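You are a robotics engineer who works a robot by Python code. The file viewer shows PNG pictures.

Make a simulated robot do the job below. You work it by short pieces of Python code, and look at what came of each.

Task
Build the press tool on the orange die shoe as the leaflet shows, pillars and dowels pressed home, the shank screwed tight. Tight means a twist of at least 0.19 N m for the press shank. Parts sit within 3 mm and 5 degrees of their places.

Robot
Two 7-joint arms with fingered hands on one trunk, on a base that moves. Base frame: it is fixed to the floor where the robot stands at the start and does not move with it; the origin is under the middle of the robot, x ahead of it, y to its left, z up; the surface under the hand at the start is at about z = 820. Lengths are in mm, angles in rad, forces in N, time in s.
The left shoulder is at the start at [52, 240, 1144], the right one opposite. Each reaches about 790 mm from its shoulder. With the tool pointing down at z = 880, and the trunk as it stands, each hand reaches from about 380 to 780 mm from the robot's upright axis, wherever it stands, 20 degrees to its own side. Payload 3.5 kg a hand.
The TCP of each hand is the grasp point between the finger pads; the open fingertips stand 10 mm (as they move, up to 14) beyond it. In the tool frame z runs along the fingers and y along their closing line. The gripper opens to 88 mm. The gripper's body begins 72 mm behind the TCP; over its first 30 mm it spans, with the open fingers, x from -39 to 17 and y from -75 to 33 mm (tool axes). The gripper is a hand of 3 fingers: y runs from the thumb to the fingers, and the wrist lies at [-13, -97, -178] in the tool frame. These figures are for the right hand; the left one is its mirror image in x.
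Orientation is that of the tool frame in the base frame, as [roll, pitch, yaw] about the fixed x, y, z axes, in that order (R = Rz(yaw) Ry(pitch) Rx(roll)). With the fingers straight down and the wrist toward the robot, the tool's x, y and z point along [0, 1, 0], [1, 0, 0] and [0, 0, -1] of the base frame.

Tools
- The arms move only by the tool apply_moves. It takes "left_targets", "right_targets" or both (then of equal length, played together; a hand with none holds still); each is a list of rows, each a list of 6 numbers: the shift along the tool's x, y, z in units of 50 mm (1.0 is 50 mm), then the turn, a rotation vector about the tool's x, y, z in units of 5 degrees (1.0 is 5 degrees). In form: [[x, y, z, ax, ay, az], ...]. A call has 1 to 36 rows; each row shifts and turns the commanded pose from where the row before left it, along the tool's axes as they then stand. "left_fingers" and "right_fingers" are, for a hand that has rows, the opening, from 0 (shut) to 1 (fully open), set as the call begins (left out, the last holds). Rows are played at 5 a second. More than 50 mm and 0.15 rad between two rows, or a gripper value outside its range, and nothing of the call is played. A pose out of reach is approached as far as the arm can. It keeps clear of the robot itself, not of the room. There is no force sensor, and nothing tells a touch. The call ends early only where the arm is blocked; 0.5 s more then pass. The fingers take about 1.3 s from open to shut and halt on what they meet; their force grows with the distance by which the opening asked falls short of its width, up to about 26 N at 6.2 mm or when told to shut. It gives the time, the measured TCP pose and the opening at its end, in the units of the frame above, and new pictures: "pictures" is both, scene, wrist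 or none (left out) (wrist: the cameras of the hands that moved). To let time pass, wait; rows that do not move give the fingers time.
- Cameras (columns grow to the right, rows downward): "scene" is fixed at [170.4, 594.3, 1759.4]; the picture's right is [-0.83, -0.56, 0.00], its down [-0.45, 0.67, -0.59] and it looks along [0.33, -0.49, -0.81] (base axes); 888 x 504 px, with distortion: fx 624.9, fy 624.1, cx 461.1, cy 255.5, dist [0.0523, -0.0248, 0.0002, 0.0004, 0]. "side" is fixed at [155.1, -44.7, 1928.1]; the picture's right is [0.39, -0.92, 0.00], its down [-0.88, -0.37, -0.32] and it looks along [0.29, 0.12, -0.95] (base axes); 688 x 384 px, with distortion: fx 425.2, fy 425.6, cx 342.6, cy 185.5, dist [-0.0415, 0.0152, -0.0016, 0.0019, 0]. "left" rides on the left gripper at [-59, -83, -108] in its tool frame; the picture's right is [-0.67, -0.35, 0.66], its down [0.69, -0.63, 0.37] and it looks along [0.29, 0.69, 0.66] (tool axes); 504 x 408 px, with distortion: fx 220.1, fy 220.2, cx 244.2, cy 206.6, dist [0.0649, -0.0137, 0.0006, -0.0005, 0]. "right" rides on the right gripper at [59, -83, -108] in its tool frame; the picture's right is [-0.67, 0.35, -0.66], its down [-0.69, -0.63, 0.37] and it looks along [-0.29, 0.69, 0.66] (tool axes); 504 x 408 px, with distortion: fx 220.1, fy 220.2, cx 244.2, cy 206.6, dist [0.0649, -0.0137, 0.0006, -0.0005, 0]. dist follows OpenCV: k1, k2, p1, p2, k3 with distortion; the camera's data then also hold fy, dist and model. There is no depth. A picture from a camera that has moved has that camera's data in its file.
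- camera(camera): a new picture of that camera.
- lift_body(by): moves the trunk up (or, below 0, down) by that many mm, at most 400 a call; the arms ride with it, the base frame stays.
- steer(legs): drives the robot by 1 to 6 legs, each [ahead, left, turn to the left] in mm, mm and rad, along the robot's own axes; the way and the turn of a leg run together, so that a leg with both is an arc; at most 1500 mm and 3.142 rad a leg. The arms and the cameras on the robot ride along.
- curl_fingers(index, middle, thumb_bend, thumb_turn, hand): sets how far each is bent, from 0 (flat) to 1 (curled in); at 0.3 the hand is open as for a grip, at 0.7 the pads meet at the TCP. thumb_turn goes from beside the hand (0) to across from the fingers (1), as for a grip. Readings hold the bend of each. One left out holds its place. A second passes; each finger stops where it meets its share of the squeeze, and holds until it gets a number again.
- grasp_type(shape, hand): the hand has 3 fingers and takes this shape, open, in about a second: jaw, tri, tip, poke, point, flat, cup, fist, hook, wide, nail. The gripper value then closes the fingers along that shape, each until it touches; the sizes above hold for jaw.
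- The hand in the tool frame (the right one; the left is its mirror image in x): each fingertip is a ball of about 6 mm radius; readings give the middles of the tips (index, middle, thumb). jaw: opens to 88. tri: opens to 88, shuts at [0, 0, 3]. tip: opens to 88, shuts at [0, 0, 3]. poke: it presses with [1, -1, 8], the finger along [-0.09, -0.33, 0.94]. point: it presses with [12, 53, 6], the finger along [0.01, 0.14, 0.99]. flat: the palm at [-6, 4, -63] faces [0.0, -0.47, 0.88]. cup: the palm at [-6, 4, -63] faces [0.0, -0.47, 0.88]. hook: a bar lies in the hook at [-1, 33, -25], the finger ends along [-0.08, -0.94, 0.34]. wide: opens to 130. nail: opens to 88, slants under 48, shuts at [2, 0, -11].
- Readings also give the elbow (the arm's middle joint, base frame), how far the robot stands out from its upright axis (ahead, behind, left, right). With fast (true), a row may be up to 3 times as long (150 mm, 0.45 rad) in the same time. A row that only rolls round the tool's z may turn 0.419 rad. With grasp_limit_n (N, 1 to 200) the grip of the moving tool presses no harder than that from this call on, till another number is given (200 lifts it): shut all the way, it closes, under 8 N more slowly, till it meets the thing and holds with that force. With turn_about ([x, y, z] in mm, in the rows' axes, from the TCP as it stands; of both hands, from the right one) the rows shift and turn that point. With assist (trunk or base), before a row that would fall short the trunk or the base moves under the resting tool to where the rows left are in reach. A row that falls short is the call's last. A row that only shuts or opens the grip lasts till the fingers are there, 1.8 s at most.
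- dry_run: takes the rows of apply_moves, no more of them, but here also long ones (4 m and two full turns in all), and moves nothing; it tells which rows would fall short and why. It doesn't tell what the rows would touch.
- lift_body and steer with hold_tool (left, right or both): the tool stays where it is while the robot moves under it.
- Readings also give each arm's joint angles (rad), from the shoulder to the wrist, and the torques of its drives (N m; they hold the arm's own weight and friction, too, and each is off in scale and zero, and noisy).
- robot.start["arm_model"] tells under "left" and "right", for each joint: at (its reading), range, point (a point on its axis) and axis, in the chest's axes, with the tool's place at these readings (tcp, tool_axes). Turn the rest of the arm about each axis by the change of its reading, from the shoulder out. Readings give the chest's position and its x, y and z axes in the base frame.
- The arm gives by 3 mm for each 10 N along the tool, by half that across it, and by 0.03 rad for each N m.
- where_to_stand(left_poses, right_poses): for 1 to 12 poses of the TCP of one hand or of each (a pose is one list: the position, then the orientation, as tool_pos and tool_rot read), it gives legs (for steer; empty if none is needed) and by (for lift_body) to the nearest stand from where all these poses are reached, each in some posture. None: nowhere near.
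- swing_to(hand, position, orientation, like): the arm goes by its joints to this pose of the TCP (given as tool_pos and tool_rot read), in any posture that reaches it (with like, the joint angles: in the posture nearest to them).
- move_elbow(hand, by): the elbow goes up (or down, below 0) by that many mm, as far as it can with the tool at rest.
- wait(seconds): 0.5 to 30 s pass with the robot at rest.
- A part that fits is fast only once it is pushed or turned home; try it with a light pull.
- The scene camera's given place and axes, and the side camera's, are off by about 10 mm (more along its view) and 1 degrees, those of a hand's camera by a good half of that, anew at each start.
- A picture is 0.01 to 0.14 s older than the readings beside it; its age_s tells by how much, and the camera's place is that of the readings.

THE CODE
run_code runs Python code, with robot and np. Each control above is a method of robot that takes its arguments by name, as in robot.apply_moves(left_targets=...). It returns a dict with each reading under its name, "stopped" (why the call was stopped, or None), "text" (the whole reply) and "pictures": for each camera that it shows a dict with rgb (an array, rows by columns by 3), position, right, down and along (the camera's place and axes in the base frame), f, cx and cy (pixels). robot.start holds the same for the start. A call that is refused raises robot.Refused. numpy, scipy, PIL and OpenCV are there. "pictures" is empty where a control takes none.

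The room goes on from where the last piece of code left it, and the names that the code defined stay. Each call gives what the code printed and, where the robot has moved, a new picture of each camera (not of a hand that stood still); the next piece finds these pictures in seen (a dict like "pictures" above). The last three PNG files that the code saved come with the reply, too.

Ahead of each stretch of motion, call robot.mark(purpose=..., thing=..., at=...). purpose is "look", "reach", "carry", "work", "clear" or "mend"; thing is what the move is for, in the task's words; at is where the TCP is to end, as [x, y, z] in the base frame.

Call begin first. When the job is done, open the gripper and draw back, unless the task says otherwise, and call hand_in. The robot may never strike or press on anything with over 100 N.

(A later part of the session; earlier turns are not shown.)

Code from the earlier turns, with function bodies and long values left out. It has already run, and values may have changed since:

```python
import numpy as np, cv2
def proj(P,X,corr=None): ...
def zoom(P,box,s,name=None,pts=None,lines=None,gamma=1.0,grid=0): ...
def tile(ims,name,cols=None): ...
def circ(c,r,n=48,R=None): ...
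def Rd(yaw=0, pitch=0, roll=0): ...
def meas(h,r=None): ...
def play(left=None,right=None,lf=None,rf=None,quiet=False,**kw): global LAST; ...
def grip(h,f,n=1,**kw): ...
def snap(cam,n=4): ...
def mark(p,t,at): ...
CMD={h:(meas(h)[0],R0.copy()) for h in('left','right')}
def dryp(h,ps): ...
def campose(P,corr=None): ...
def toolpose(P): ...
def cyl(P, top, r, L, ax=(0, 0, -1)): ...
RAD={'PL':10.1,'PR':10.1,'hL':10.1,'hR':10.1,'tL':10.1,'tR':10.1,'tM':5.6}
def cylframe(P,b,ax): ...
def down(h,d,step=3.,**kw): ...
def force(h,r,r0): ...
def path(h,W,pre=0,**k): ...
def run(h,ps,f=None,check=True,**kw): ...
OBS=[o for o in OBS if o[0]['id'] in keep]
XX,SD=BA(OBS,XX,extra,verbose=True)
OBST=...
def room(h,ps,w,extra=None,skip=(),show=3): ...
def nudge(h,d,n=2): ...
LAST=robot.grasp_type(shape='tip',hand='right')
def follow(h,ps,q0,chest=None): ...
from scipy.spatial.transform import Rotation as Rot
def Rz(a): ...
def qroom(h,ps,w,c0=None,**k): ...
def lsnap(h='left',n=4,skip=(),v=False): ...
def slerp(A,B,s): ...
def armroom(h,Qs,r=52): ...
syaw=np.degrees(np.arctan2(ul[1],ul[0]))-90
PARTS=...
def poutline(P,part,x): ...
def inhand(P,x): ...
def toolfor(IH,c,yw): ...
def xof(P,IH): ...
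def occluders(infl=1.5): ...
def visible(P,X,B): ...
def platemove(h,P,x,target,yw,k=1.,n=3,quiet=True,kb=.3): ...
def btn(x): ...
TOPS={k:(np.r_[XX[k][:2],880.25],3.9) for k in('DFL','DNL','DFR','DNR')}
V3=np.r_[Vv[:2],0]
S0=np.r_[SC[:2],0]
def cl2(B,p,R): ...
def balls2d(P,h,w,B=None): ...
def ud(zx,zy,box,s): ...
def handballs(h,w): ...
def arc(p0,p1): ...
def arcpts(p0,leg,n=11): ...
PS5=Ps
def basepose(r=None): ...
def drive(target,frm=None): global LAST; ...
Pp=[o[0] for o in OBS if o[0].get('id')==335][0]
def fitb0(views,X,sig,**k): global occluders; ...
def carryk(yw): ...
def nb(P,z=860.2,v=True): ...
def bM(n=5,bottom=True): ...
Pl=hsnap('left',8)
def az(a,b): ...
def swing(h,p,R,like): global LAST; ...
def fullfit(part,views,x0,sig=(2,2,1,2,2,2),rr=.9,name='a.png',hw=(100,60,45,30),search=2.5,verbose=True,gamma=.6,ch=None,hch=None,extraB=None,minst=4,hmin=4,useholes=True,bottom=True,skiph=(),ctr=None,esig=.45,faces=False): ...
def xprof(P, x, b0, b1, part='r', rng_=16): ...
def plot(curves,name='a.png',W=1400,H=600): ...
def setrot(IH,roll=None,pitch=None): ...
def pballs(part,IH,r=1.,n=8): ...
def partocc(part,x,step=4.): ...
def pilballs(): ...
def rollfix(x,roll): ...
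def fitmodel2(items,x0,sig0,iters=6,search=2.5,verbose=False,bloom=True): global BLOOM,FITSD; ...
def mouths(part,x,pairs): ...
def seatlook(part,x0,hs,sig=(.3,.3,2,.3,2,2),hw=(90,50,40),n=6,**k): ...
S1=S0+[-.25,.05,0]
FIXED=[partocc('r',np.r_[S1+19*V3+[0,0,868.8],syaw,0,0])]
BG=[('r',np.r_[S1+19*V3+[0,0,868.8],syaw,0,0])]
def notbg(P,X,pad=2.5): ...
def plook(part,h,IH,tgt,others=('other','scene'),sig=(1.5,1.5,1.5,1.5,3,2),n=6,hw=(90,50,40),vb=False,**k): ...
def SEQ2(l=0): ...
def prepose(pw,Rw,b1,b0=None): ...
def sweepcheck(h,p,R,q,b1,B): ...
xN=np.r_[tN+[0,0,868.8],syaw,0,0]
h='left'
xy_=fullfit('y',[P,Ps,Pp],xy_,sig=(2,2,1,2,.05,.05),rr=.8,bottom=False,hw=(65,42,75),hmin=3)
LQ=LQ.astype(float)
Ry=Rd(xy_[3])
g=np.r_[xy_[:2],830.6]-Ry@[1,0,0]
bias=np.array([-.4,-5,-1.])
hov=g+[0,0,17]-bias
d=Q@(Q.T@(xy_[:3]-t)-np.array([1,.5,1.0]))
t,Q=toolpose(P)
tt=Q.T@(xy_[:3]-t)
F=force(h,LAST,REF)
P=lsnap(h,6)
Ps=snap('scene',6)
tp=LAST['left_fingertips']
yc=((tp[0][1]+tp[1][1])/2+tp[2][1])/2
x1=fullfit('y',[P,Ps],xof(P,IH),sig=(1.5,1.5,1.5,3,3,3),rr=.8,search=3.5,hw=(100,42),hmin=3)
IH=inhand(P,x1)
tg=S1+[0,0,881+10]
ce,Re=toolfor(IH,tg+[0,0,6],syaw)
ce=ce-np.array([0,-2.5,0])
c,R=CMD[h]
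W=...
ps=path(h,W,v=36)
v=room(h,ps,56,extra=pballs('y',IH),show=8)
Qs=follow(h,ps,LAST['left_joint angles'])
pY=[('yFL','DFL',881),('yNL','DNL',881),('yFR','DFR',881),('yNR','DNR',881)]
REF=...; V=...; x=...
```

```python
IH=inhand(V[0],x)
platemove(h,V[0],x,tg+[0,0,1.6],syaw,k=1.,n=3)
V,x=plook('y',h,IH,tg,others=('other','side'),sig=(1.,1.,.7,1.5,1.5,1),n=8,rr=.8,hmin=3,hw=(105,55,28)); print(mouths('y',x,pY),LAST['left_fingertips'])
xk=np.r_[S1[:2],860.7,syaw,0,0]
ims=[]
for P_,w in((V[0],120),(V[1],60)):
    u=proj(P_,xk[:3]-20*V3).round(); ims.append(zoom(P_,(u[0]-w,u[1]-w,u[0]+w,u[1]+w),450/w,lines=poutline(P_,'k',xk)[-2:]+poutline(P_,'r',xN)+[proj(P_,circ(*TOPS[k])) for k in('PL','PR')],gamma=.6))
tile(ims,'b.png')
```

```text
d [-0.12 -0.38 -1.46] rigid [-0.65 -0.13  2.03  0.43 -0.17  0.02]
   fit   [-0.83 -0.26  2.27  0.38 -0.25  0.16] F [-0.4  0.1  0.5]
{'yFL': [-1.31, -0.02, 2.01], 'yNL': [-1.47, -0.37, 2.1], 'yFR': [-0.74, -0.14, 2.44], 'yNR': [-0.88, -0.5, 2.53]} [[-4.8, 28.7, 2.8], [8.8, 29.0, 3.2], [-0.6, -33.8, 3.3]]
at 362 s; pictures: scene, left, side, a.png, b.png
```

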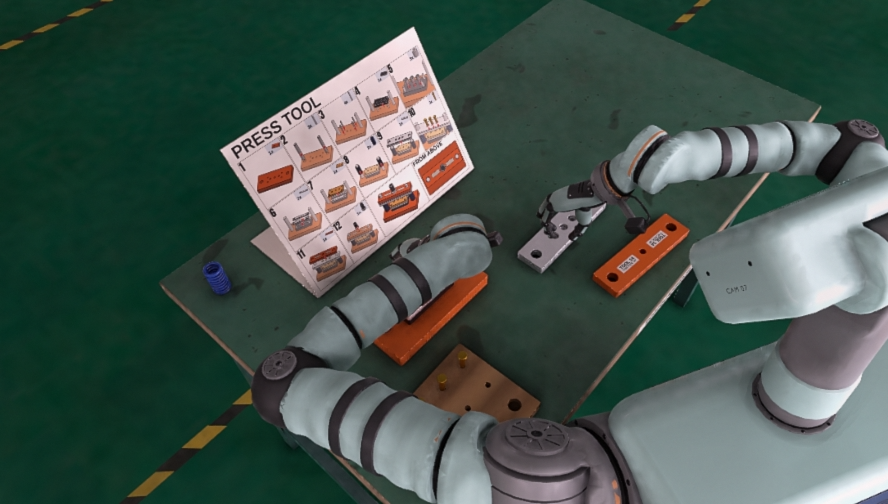

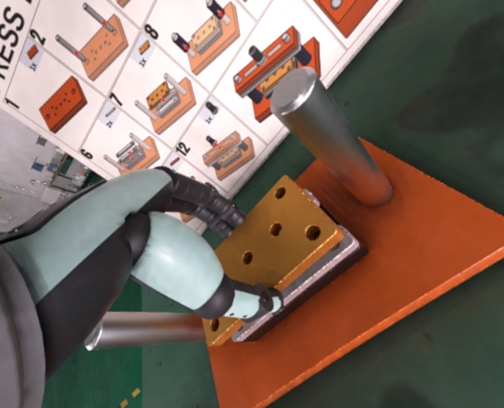

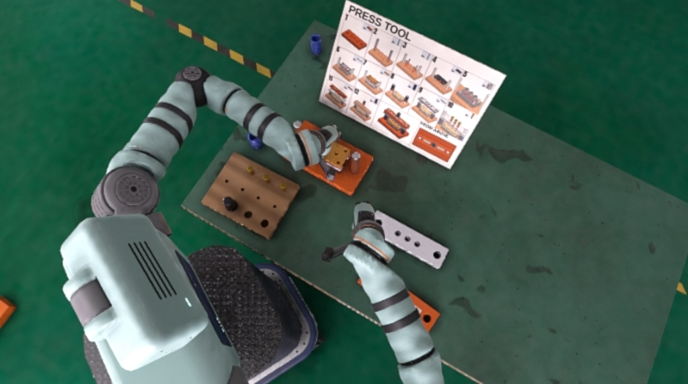

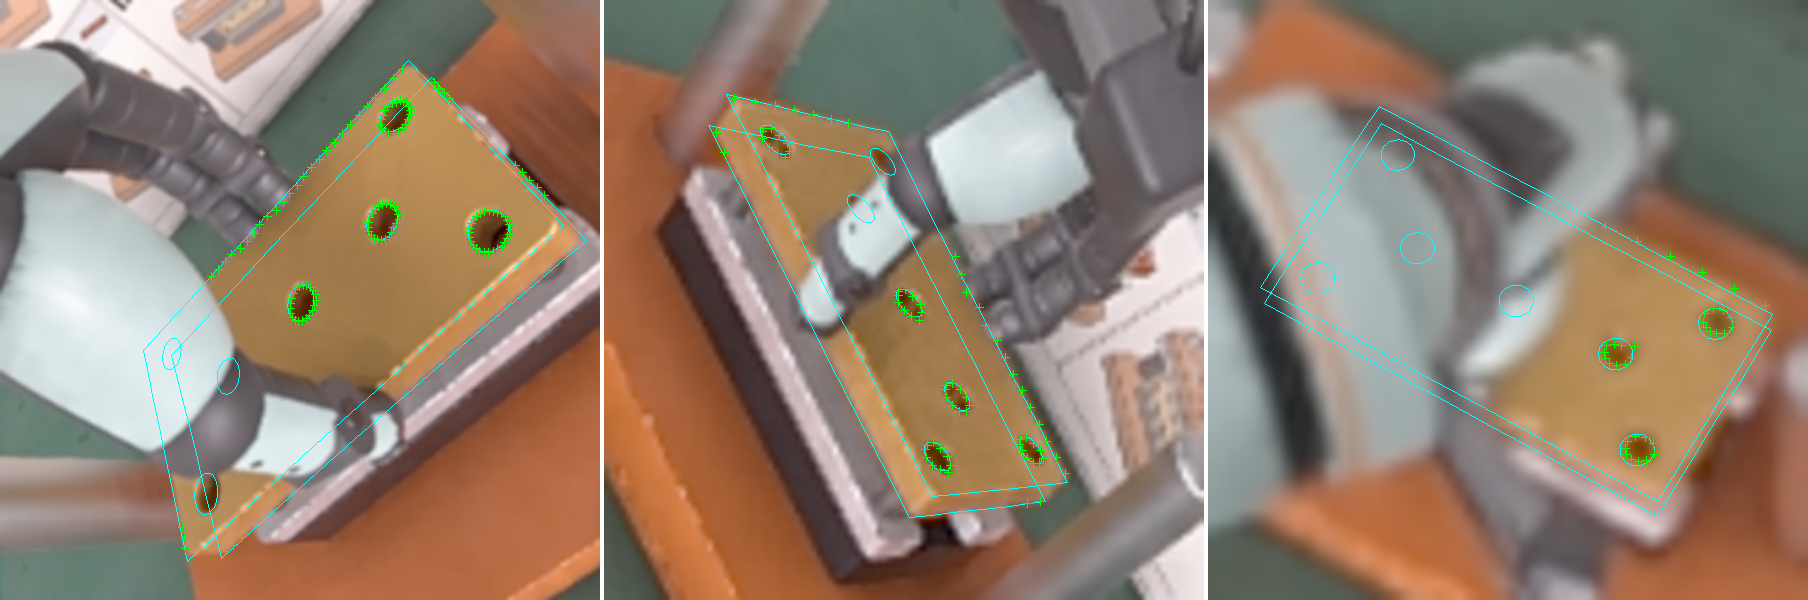

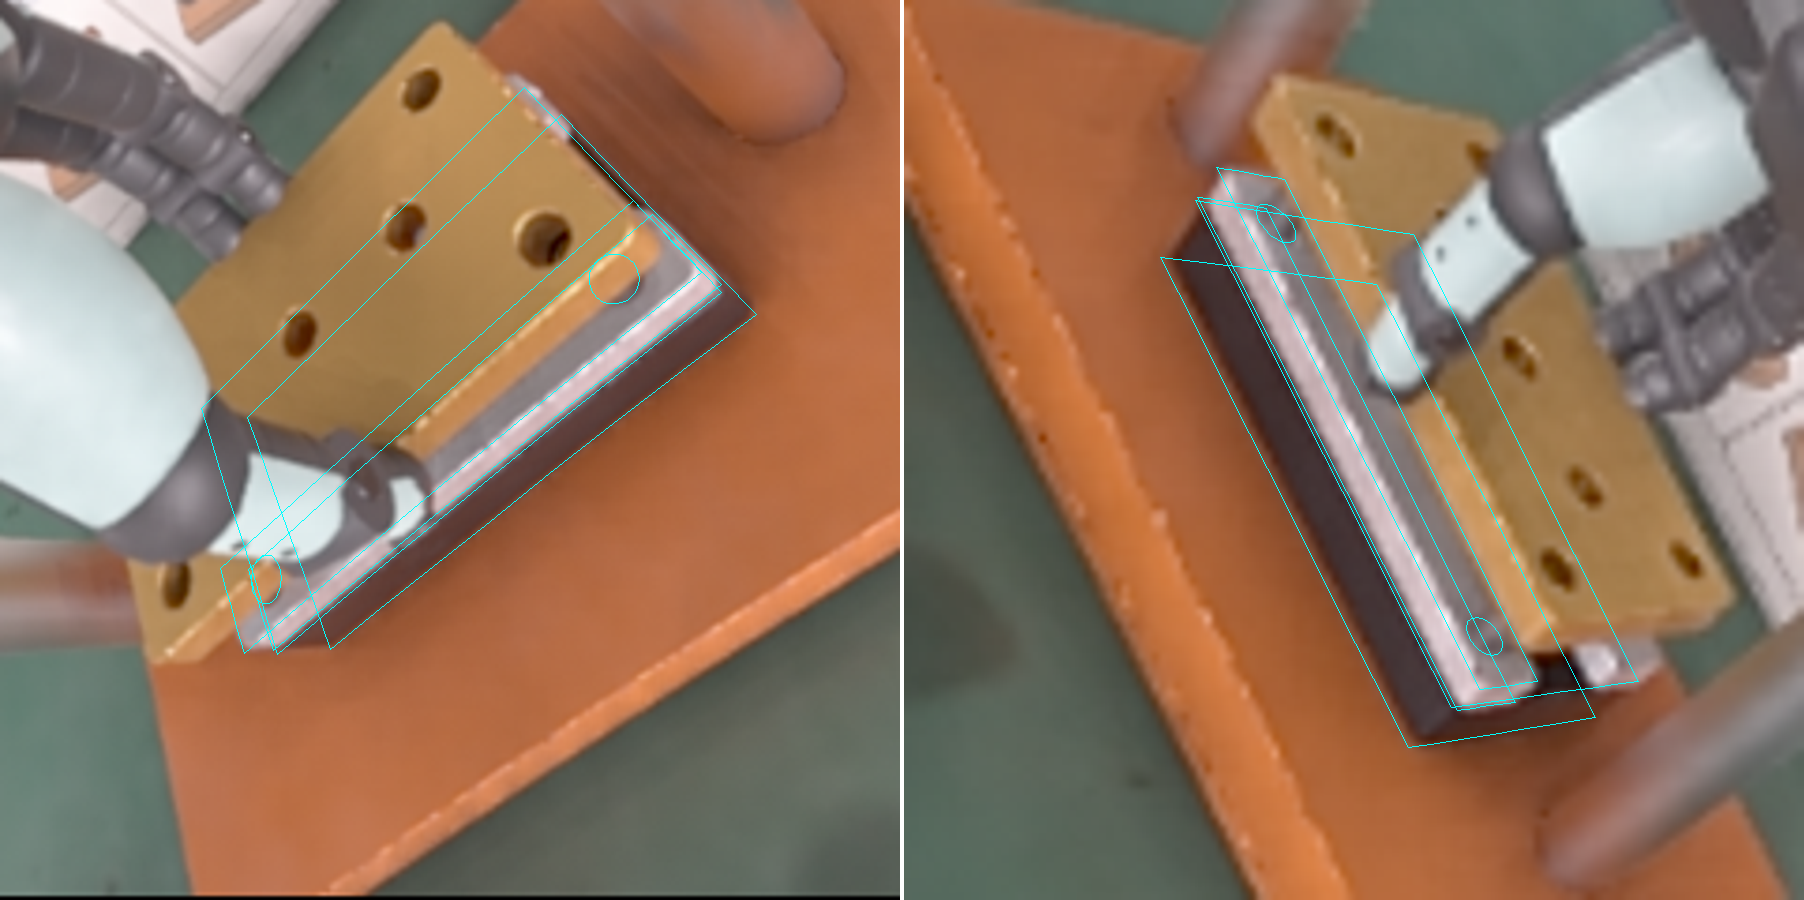

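```python
IH=inhand(V[0],x)
platemove(h,V[0],x,tg+[-.12,0,1.1],syaw,k=.8,n=2)
V,x=plook('y',h,IH,tg,others=('other',),sig=(1.,1.,.5,1,1,1),n=6,rr=.8,hmin=3,name=None); e=x-np.r_[tg,syaw,0,0]
if np.hypot(*e[:2])<.75 and abs(e[3])<.45:
    c,R=CMD[h]; d=np.array([-.6*e[0],-.6*e[1],-(e[2]+3.2)])
    play(left=[(c+d*[1,1,.25],R),(c+d*[1,1,.65],R),(c+d,R),(c+d,R)],quiet=True)
    V,x=plook('y',h,IH,tg,others=('other',),sig=(1.5,1.5,1.5,1.5,2,2),n=6,rr=.8,hmin=3,hw=(105,55)); print(mouths('y',x,pY),LAST['left_fingertips'])
```

```text
d [-0.09 -0.02 -1.26] rigid [ 0.03 -0.48  1.49  0.31  0.04 -0.26]
   fit   [ 0.3  -0.34  1.14  0.34 -1.13 -0.17] F [-0.5 -0.   0.8]
d [ 0.95 -1.12 -1.06] rigid [ 0.3  -0.76 -4.84  0.33 -0.12 -0.15]
   fit   [ 0.16 -0.41 -4.58 -0.28 -0.53  0.04] F [-0.5 -1.   0.1]
{'yFL': [0.17, -0.51, -4.99], 'yNL': [0.07, -0.43, -5.01], 'yFR': [-0.28, -0.48, -4.16], 'yNR': [-0.36, -0.41, -4.18]} [[-4.8, 28.7, 2.8], [8.8, 29.0, 3.2], [-0.6, -33.8, 3.3]]
at 364 s; pictures: scene, left, side, a.png
```

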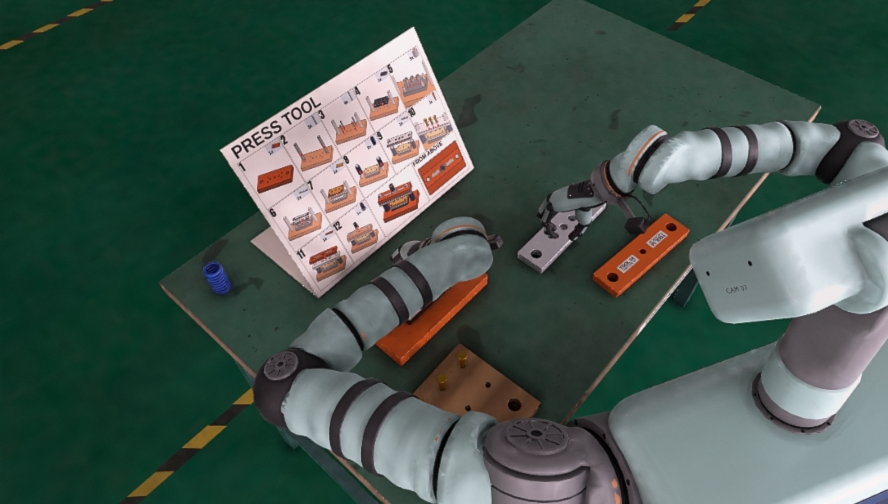

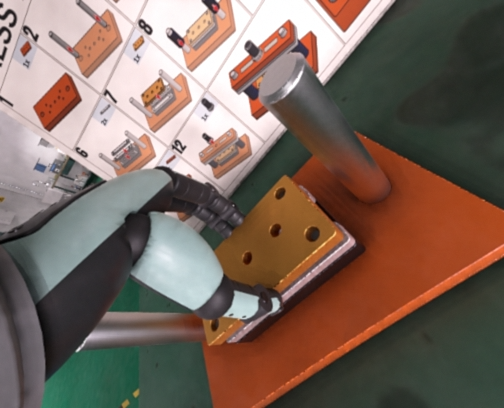

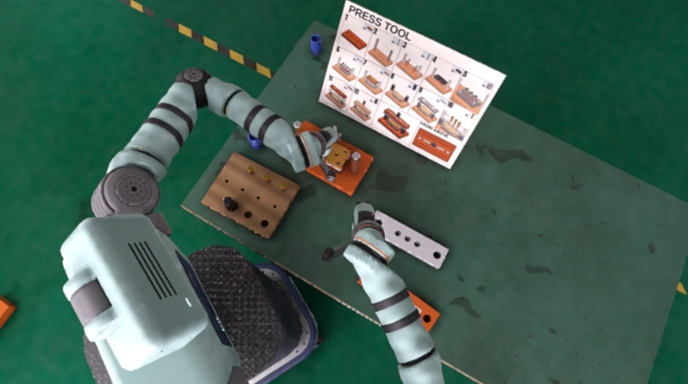

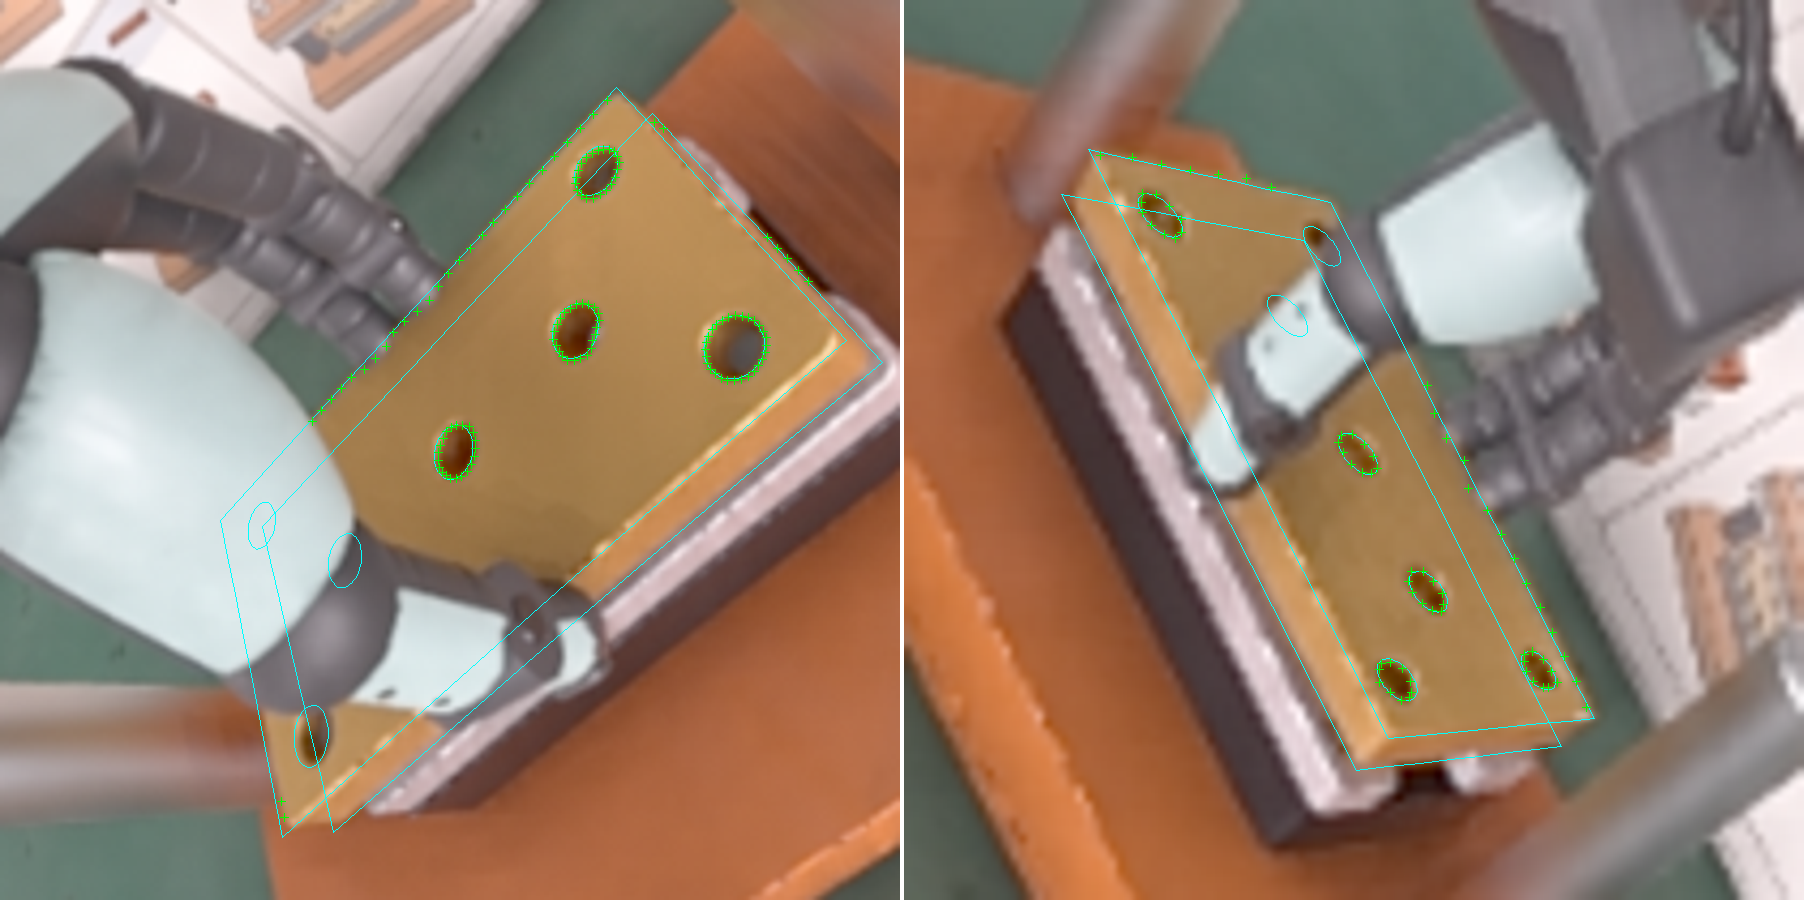

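```python
c,R=CMD[h]; d=np.array([-.1,.3,-8.8]); play(left=[(c+d*s,R) for s in(.25,.6,.88,1,1)],quiet=True)
tS=S1+[0,0,878.8]
V,x=plook('y',h,IH,tS,others=('other',),sig=(1.5,1.5,1.5,1.5,2,2),n=5,rr=.8,hmin=3,name=None,skiph=('yFL','yFR','yNL','yNR')); print(LAST['left_fingertips'])
F=force(h,LAST,REF)
if F[2]<2.5: down(h,max(1.5,x[2]-tS[2]+1),quiet=True); print(force(h,LAST,REF))
mark('clear','stripper plate',meas(h)[0]+[0,0,100])
c,R=CMD[h]; play(left=[(c+[0,0,.5],R),(c+[0,0,1],R),(c+[0,0,1.5],R)],lf=.77)
V,x=seatlook('y',np.r_[tS,syaw,0,0],('left','right'),rr=.8,hmin=3,skiph=('yFL','yFR','yNL','yNR'),hw=(105,55))
```

```text
d [ 0.03 -0.25 -0.83] rigid [-0.02 -0.3   0.65  0.41  0.   -0.09]
   fit   [-0.54 -0.31  1.52 -0.73 -0.91  0.56] F [-0.6 -0.9  3.1]
[[-4.8, 28.7, 2.8], [8.8, 29.0, 3.2], [-0.6, -33.8, 3.3]]
left t 367.2 pos [556.1 144.5 880.2] meas-cmd [ 0.5 -4.7 -0.6] rot err deg [-0.19  0.28 -0.05] w 69.4 tips [[-5.1, 39.5, 3.9], [9.0, 40.6, 3.9], [-0.2, -40.7, 3.0]]
   q [1.073, 0.998, -1.059, 2.019, 1.316, -2.044, 2.321] tau [11.47, 4.4, 5.6, 1.09, -0.29, -0.1, 0.05] elb [498.6, 447.7, 1072.8] chest [25.0, 252.7, 1150.4]
seat [-0.12 -0.24  1.12 -0.35 -0.51  0.11] [0.18 0.09 0.22 0.21 0.21 0.26]
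at 367 s; pictures: scene, left, side, a.png
```

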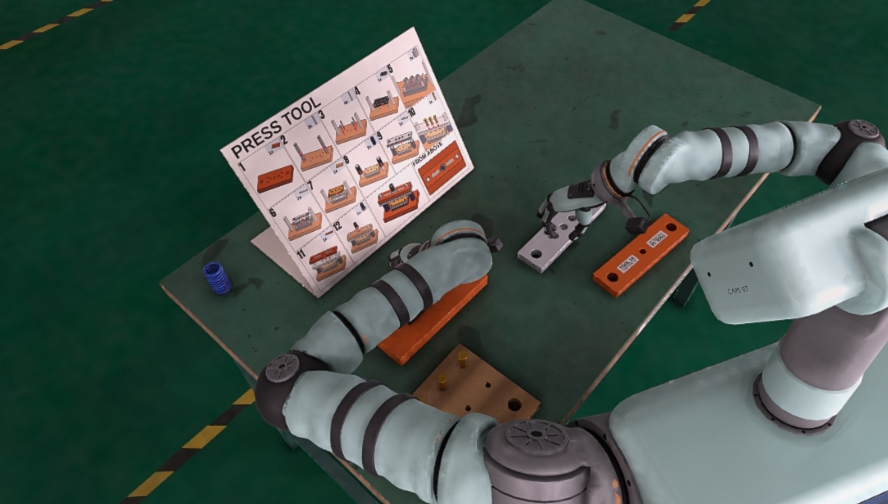

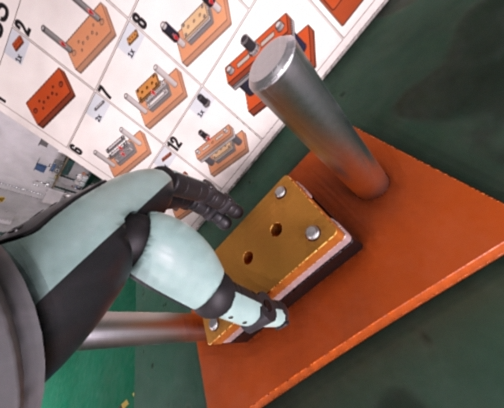

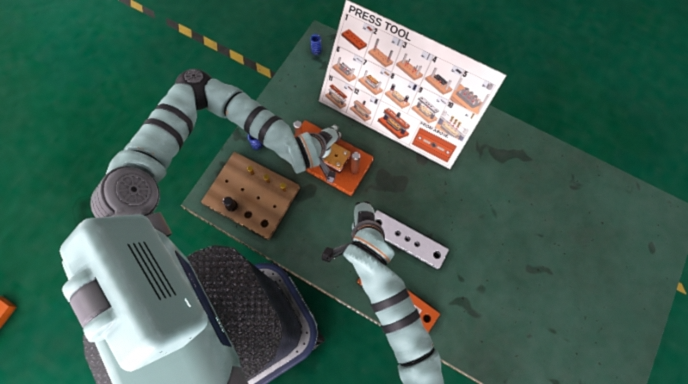

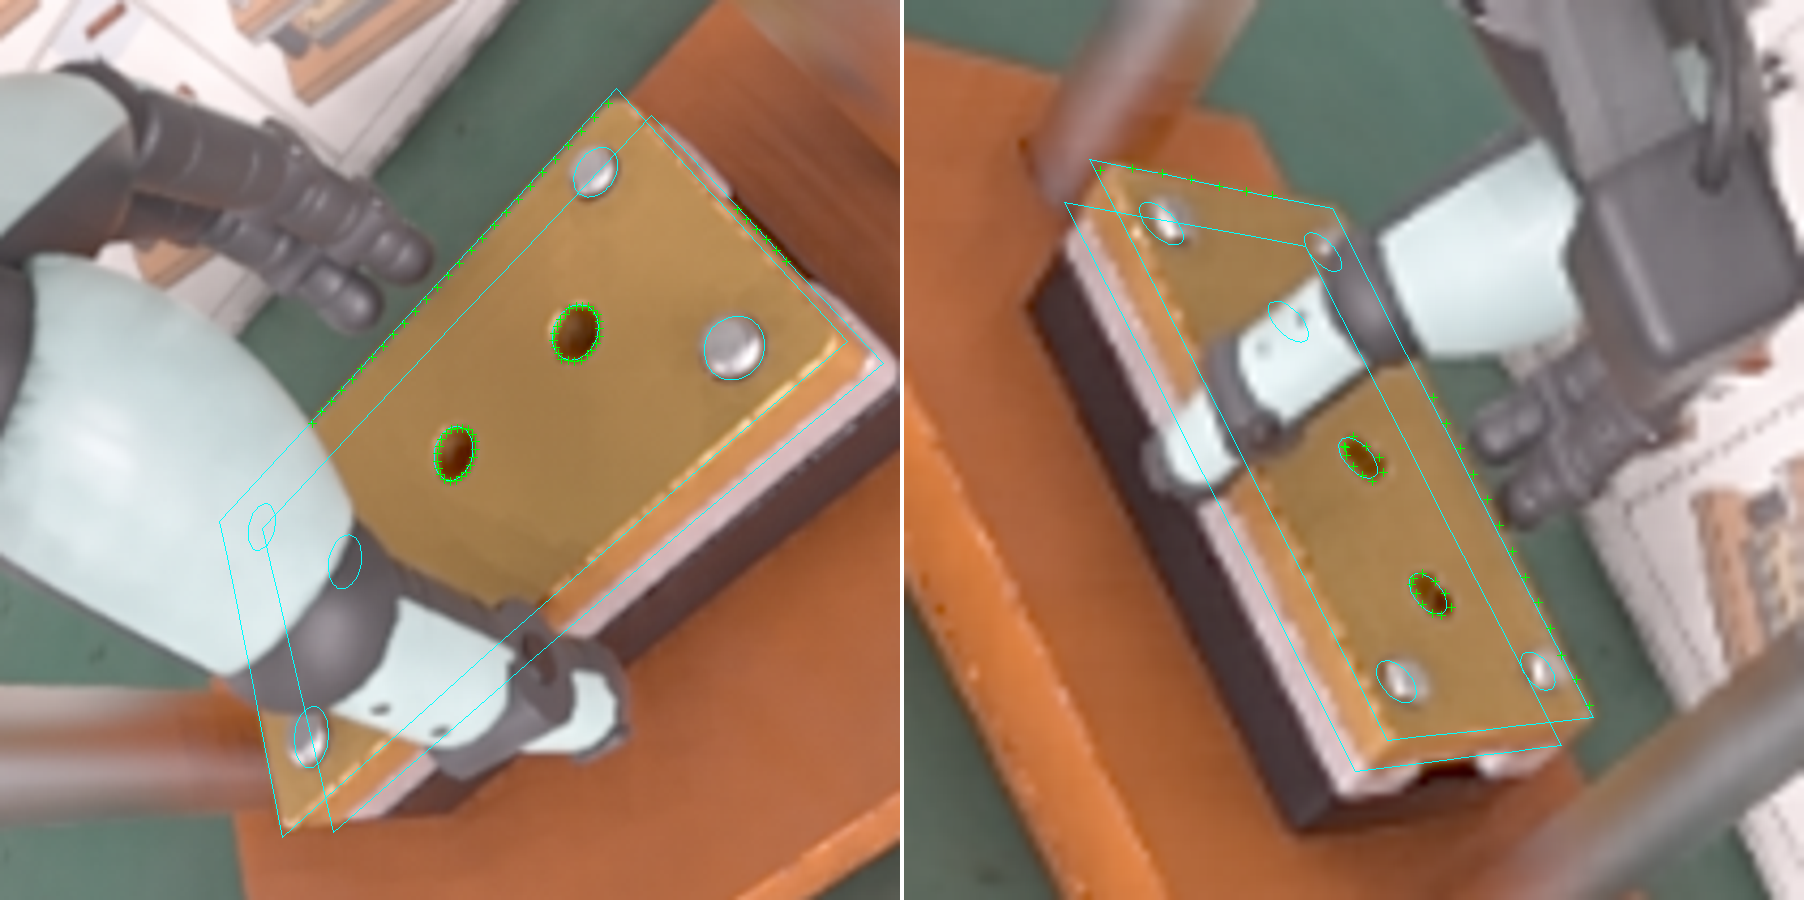

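```python
xY=np.r_[tS+[0,0,.4],syaw,0,0]; FIXED[:]=[partocc('y',xY,6.)]; BG[:]=[]
for k in('kL','kM','kR','DFL','DNL','DFR','DNR'): TOPS.pop(k,None)
BLU=np.array([-.35,-.65,1.])
def rcyl_pts(P,c,ax,R_,H,rr,which,n):
    # silhouette of a cylinder with rounded ends: far top arc, near bottom arc, or a side
    _,d,e,D=cylframe(P,c,ax); o=campose(P)[0]
    if which in('top','bot'):
        a=np.radians(np.linspace(105,255,n) if which=='top' else np.linspace(-70,70,n))[:,None]; E=np.cos(a)*d+np.sin(a)*e; T=np.cross(ax,E); C=c+(R_-rr)*E-ax*(rr if which=='top' else H-rr)
        ns=np.cross(C-o,T); ns/=np.linalg.norm(ns,axis=1,keepdims=True); ns*=np.sign(((E+(ax if which=='top' else -ax))*ns).sum(1))[:,None]; X=C+rr*ns
    else:
        sg=which; C=c-np.linspace(rr+1,H-rr-1,n)[:,None]*ax; dist=np.linalg.norm((o-c)-((o-c)@ax)*ax); s=min(R_/dist,.99); ns=np.tile(s*d+sg*np.sqrt(1-s*s)*e,(n,1)); X=C+R_*ns; T=np.tile(ax,(n,1))
    uv=proj(P,X); Tt=proj(P,X+.1*T)-uv; N=np.stack([Tt[:,1],-Tt[:,0]],-1); N/=np.linalg.norm(N,axis=1,keepdims=True); N*=np.sign(((proj(P,X+.1*ns)-uv)*N).sum(1))[:,None]
    return uv,N,X
SPR=dict(R=16.,H=60.,rr=2.5)
def fitspring(views,X,sig=(2,2,.3,.05,.05,.01,.01),ax0=(0,0),name='a.png',hw=(70,30,30),verbose=True,B=None,search=3.,parts=('top','bot',1,-1)):
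    B=occluders(1.) if B is None else B; it=[]; x0=np.r_[X,ax0,SPR['R'],SPR['H']]
    for P in views:
        Hh,Ww=P['f32'].shape[:2]
        for wh in parts:
            n=24 if P['name'] in('left','right') else 12
            f_=lambda P,x,wh=wh,n=n:rcyl_pts(P,*btn(x[:5]),x[5],x[6],SPR['rr'],wh,n)
            uv,_,X3=f_(P,x0); v=visible(P,X3,B)&(uv[:,0]>4)&(uv[:,1]>4)&(uv[:,0]<Ww-5)&(uv[:,1]<Hh-5)
            if v.sum()>2: it.append((P,lambda P,x,f_=f_,v=v:tuple(a[v] for a in f_(P,x)[:2]),dict(search=search,sig=.5,ch=BLU,pol=-1,minst=2.5)))
    x,E=fitmodel2(it,x0,sig); c,ax=btn(x[:5])
    if verbose: print('spring',x.round(2),'sd',FITSD.round(2),[(P['name'][:2],sum(len(e) for p,e in E if p is P)) for P in views],BLOOM.round(2))
    if name:
        ims=[]
        for P,w in zip(views,hw):
            u=proj(P,c-ax*28).round(); e=[e for p,e in E if p is P and len(e)]
            ims.append(zoom(P,(u[0]-w,u[1]-w,u[0]+w,u[1]+w),min(450,900//len(views))/w,lines=cyl(P,c,x[5],x[6],-ax),pts=np.concatenate(e) if e else None,gamma=.7))
        tile(ims,name)
    return x
NOB=np.array([[0,0,-1e4,1.]]); P404=[o[0] for o in OBS if o[0].get('id')==404][0]
xb=fitspring([Pp,P404,PS5],XX['spB'],sig=(3,3,3,.05,.05,1,3),B=NOB,hw=(28,35,25))
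xa_=fitspring([Pl,PS5],XX['spA'],sig=(3,3,3,.05,.05,1,3),B=NOB,hw=(35,25),name='b.png')
```

```text
spring [864.83 315.76 879.03  -0.    -0.    15.07  60.26] sd [0.42 0.15 0.46 0.05 0.05 0.21 0.38] [('le', 96), ('le', 96), ('sc', 48)] [0.1  0.05 0.01]
spring [514.99 346.37 880.3   -0.    -0.    15.03  60.42] sd [0.24 0.1  0.36 0.05 0.05 0.28 0.55] [('le', 81), ('sc', 48)] [-0.12 -0.01]
at 367 s; pictures: a.png, b.png
```

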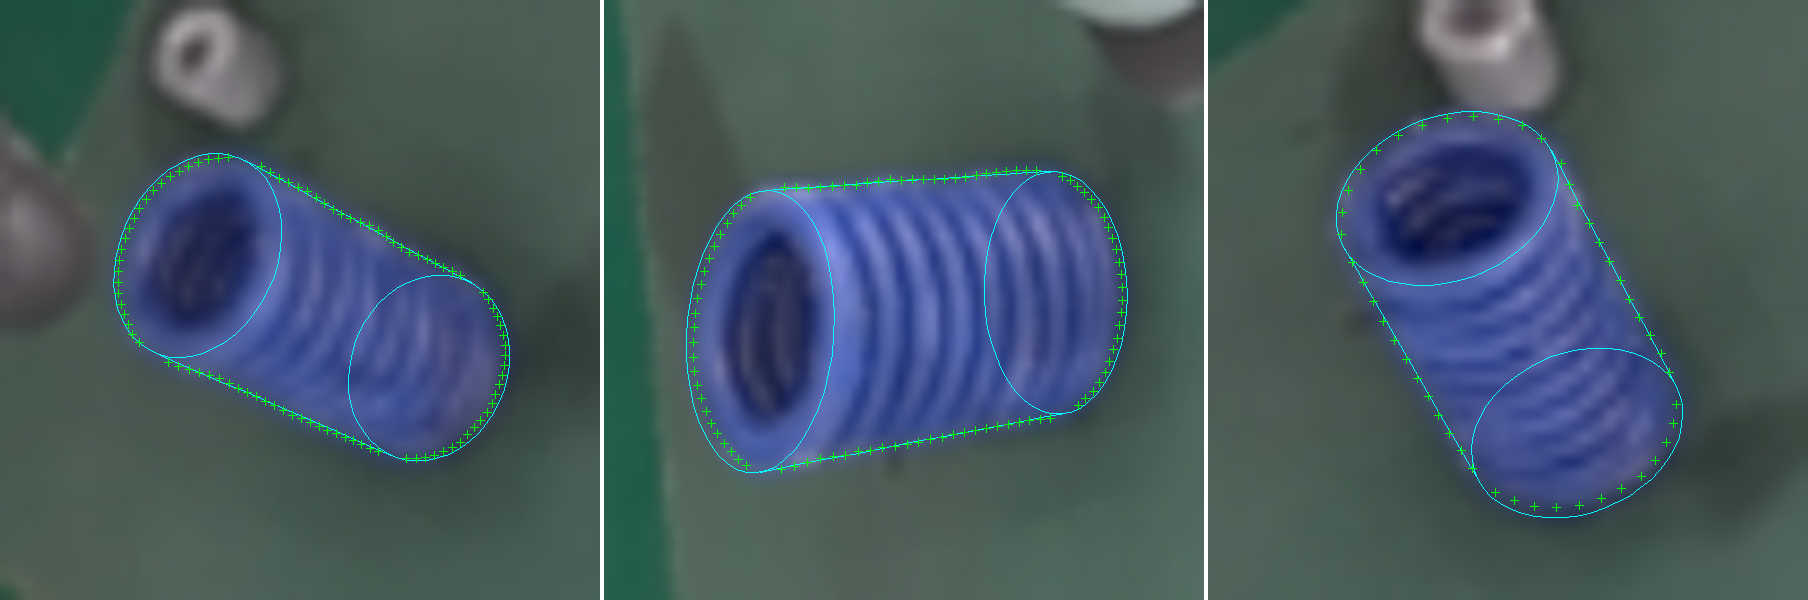

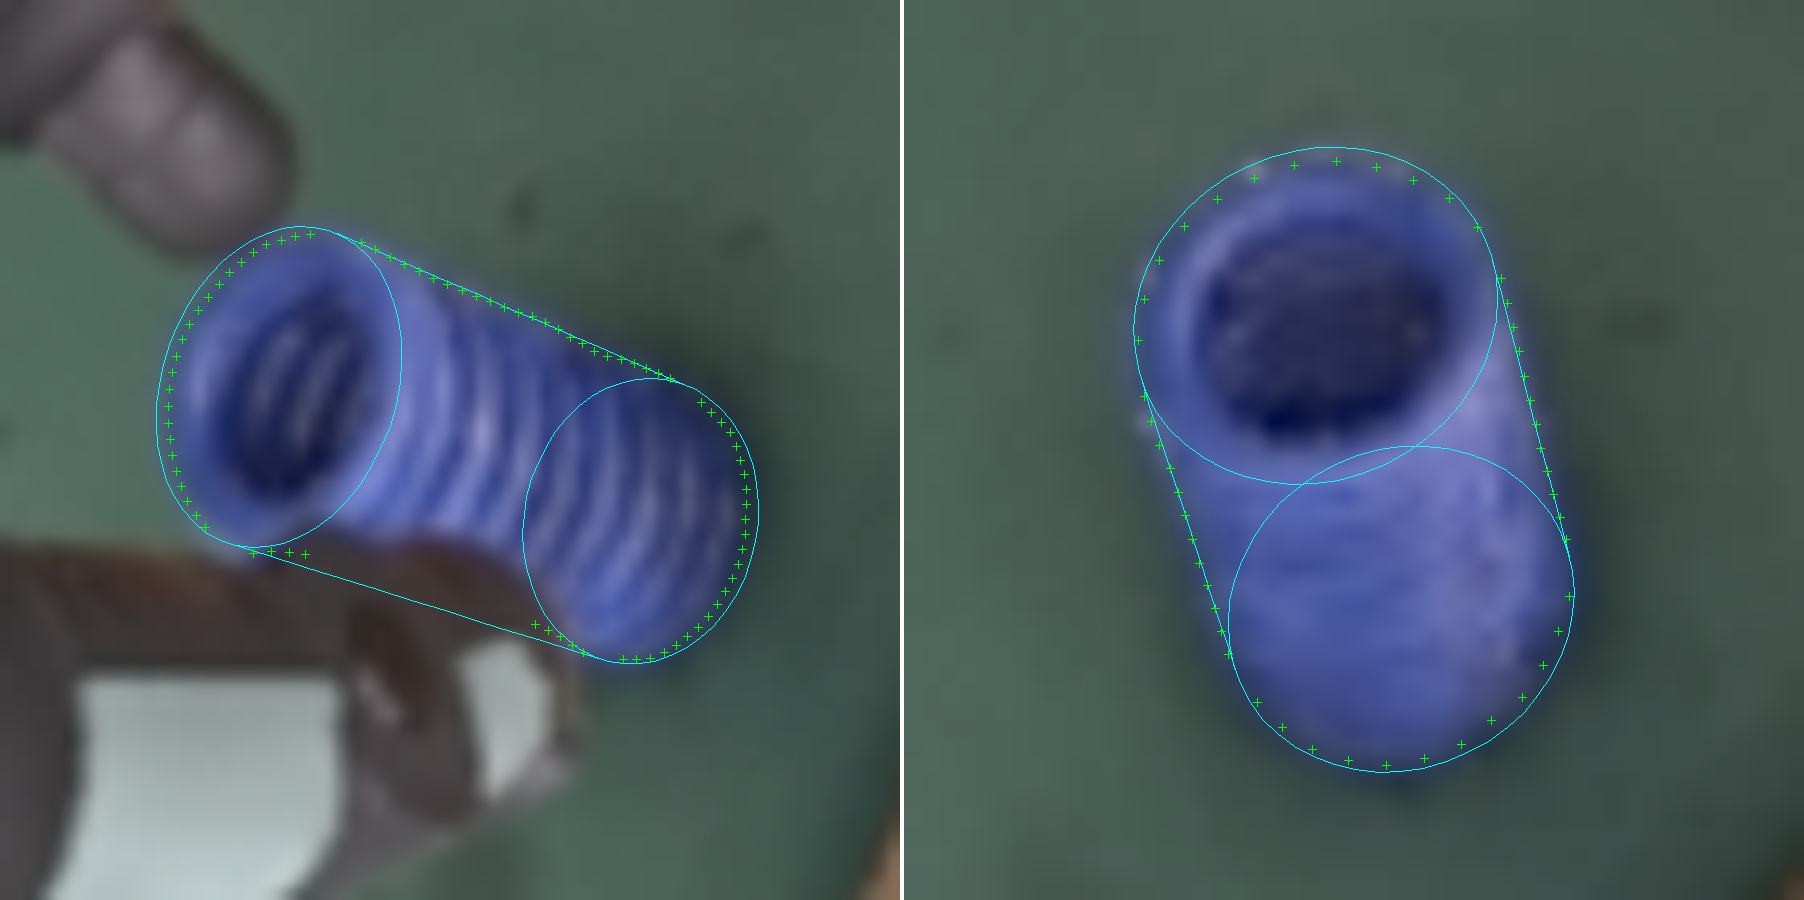

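```python
SPR.update(R=15.05,H=60.2); XX['spB']=np.array([864.2,315.8,880.]); XX['spA']=np.array([515.1,346.3,880.])
OBST['spB']=(864.2,315.8,880.5,15.3); OBST['spA']=(515.1,346.3,880.5,15.3)
Rs=Rd(-17); aim=np.array([1.3,0,-4.]); g=XX['spB']-Rs@aim; hov=g+[0,0,19]-[0,-4,0]; c,R=CMD[h]
W=[(c+[0,0,45],R,15),(np.array([565,160,990.]),Rd(-10),35),(np.array([680,290,1000.]),Rd(-20),70),(hov+[-35,6,45],Rs,35),(hov,Rs)]
ps=path(h,W,v=42); print(len(ps)); room(h,ps[:3],70,show=3); print(qroom(h,ps[3:],46,c0=ps[2],show=4)[1]); Qs=follow(h,ps,LAST['left_joint angles']); print(Qs[-1].round(2)); print(dryp(h,ps+[(hov-[0,0,20],Rs)]))
mark('reach','spring',g)
r=play(left=ps[:2],quiet=True) if False else None
```

```text
15
room [('DFL', 32.3), ('DNL', 34.6), ('DFR', 39.6)]
room [('spB', 11.1), ('pilL', 37.8), ('leaflet', 52.0), ('DNL', 76.1)]
[ 1.09  1.   -0.64  0.64  1.4  -1.06  0.42]
every row is in reach
at 367 s; pictures: scene, side
```

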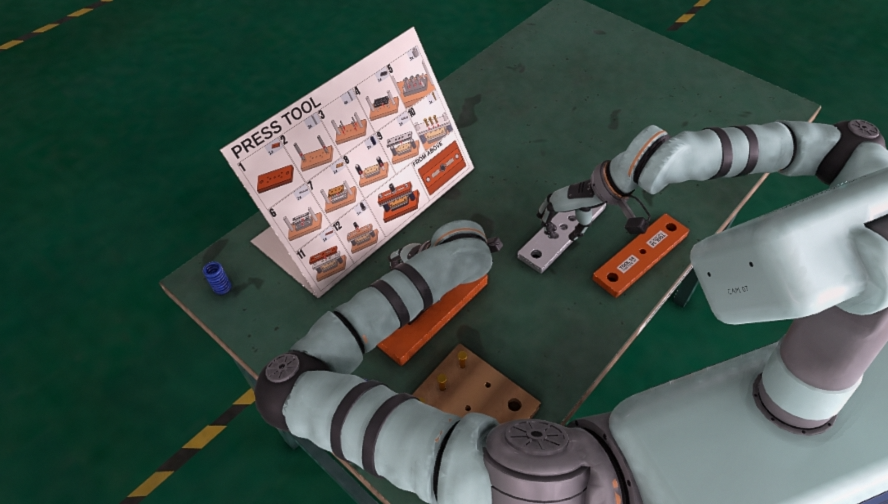

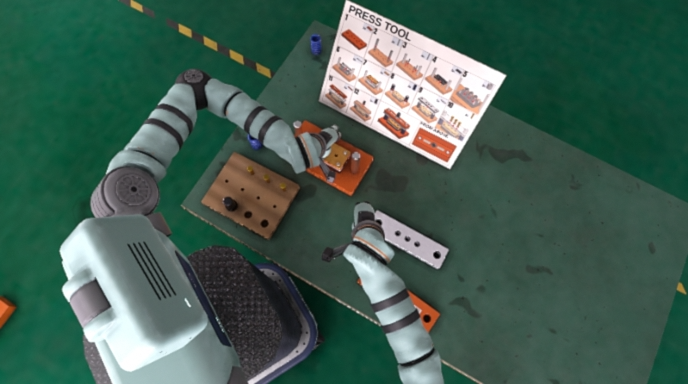

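```python
room(h,ps,70,show=4); r=run(h,ps)
P=snap(h,5); P['d']=np.zeros(6); Ps=snap('scene',6); t,Q=toolpose(P)
x=fitspring([P],XX['spB'],sig=(3,3,.3,.05,.05,.01,.01),hw=(75,)); print('in tool',(Q.T@(x[:3]-t)).round(2))
V,xs=seatlook('y',np.r_[tS,syaw,0,0],('right','side'),rr=.8,hmin=3,skiph=('yFL','yFR','yNL','yNR'),hw=(55,28),name='b.png')
```

```text
room [('spB', 20.5), ('DFL', 32.3), ('DNL', 34.6), ('pilL', 36.0)]
left t 371.4 pos [863.9 311.6 893.5] meas-cmd [ 0.1 -7.  -1.5] rot err deg [-0.2   0.34 -0.41] w 69.4 tips [[-5.8, 40.1, 3.8], [9.0, 40.6, 3.9], [-0.2, -40.7, 3.0]]
   q [1.072, 1.014, -0.613, 0.714, 1.386, -1.089, 0.469] tau [13.97, 8.5, 4.0, 1.48, 0.14, 0.45, -0.02] elb [503.0, 452.3, 1088.0] chest [28.9, 252.5, 1148.8]
spring [865.15 316.5  879.91  -0.     0.    15.05  60.2 ] sd [0.21 0.1  0.29 0.05 0.05 0.01 0.01] [('le', 96)] [-0.08]
in tool [ 5.08  0.29 13.81]
seat [-0.09  0.34  1.2   0.16  0.11  0.03] [0.19 0.13 0.19 0.21 0.22 0.39]
at 371 s; pictures: scene, left, side, a.png, b.png
```

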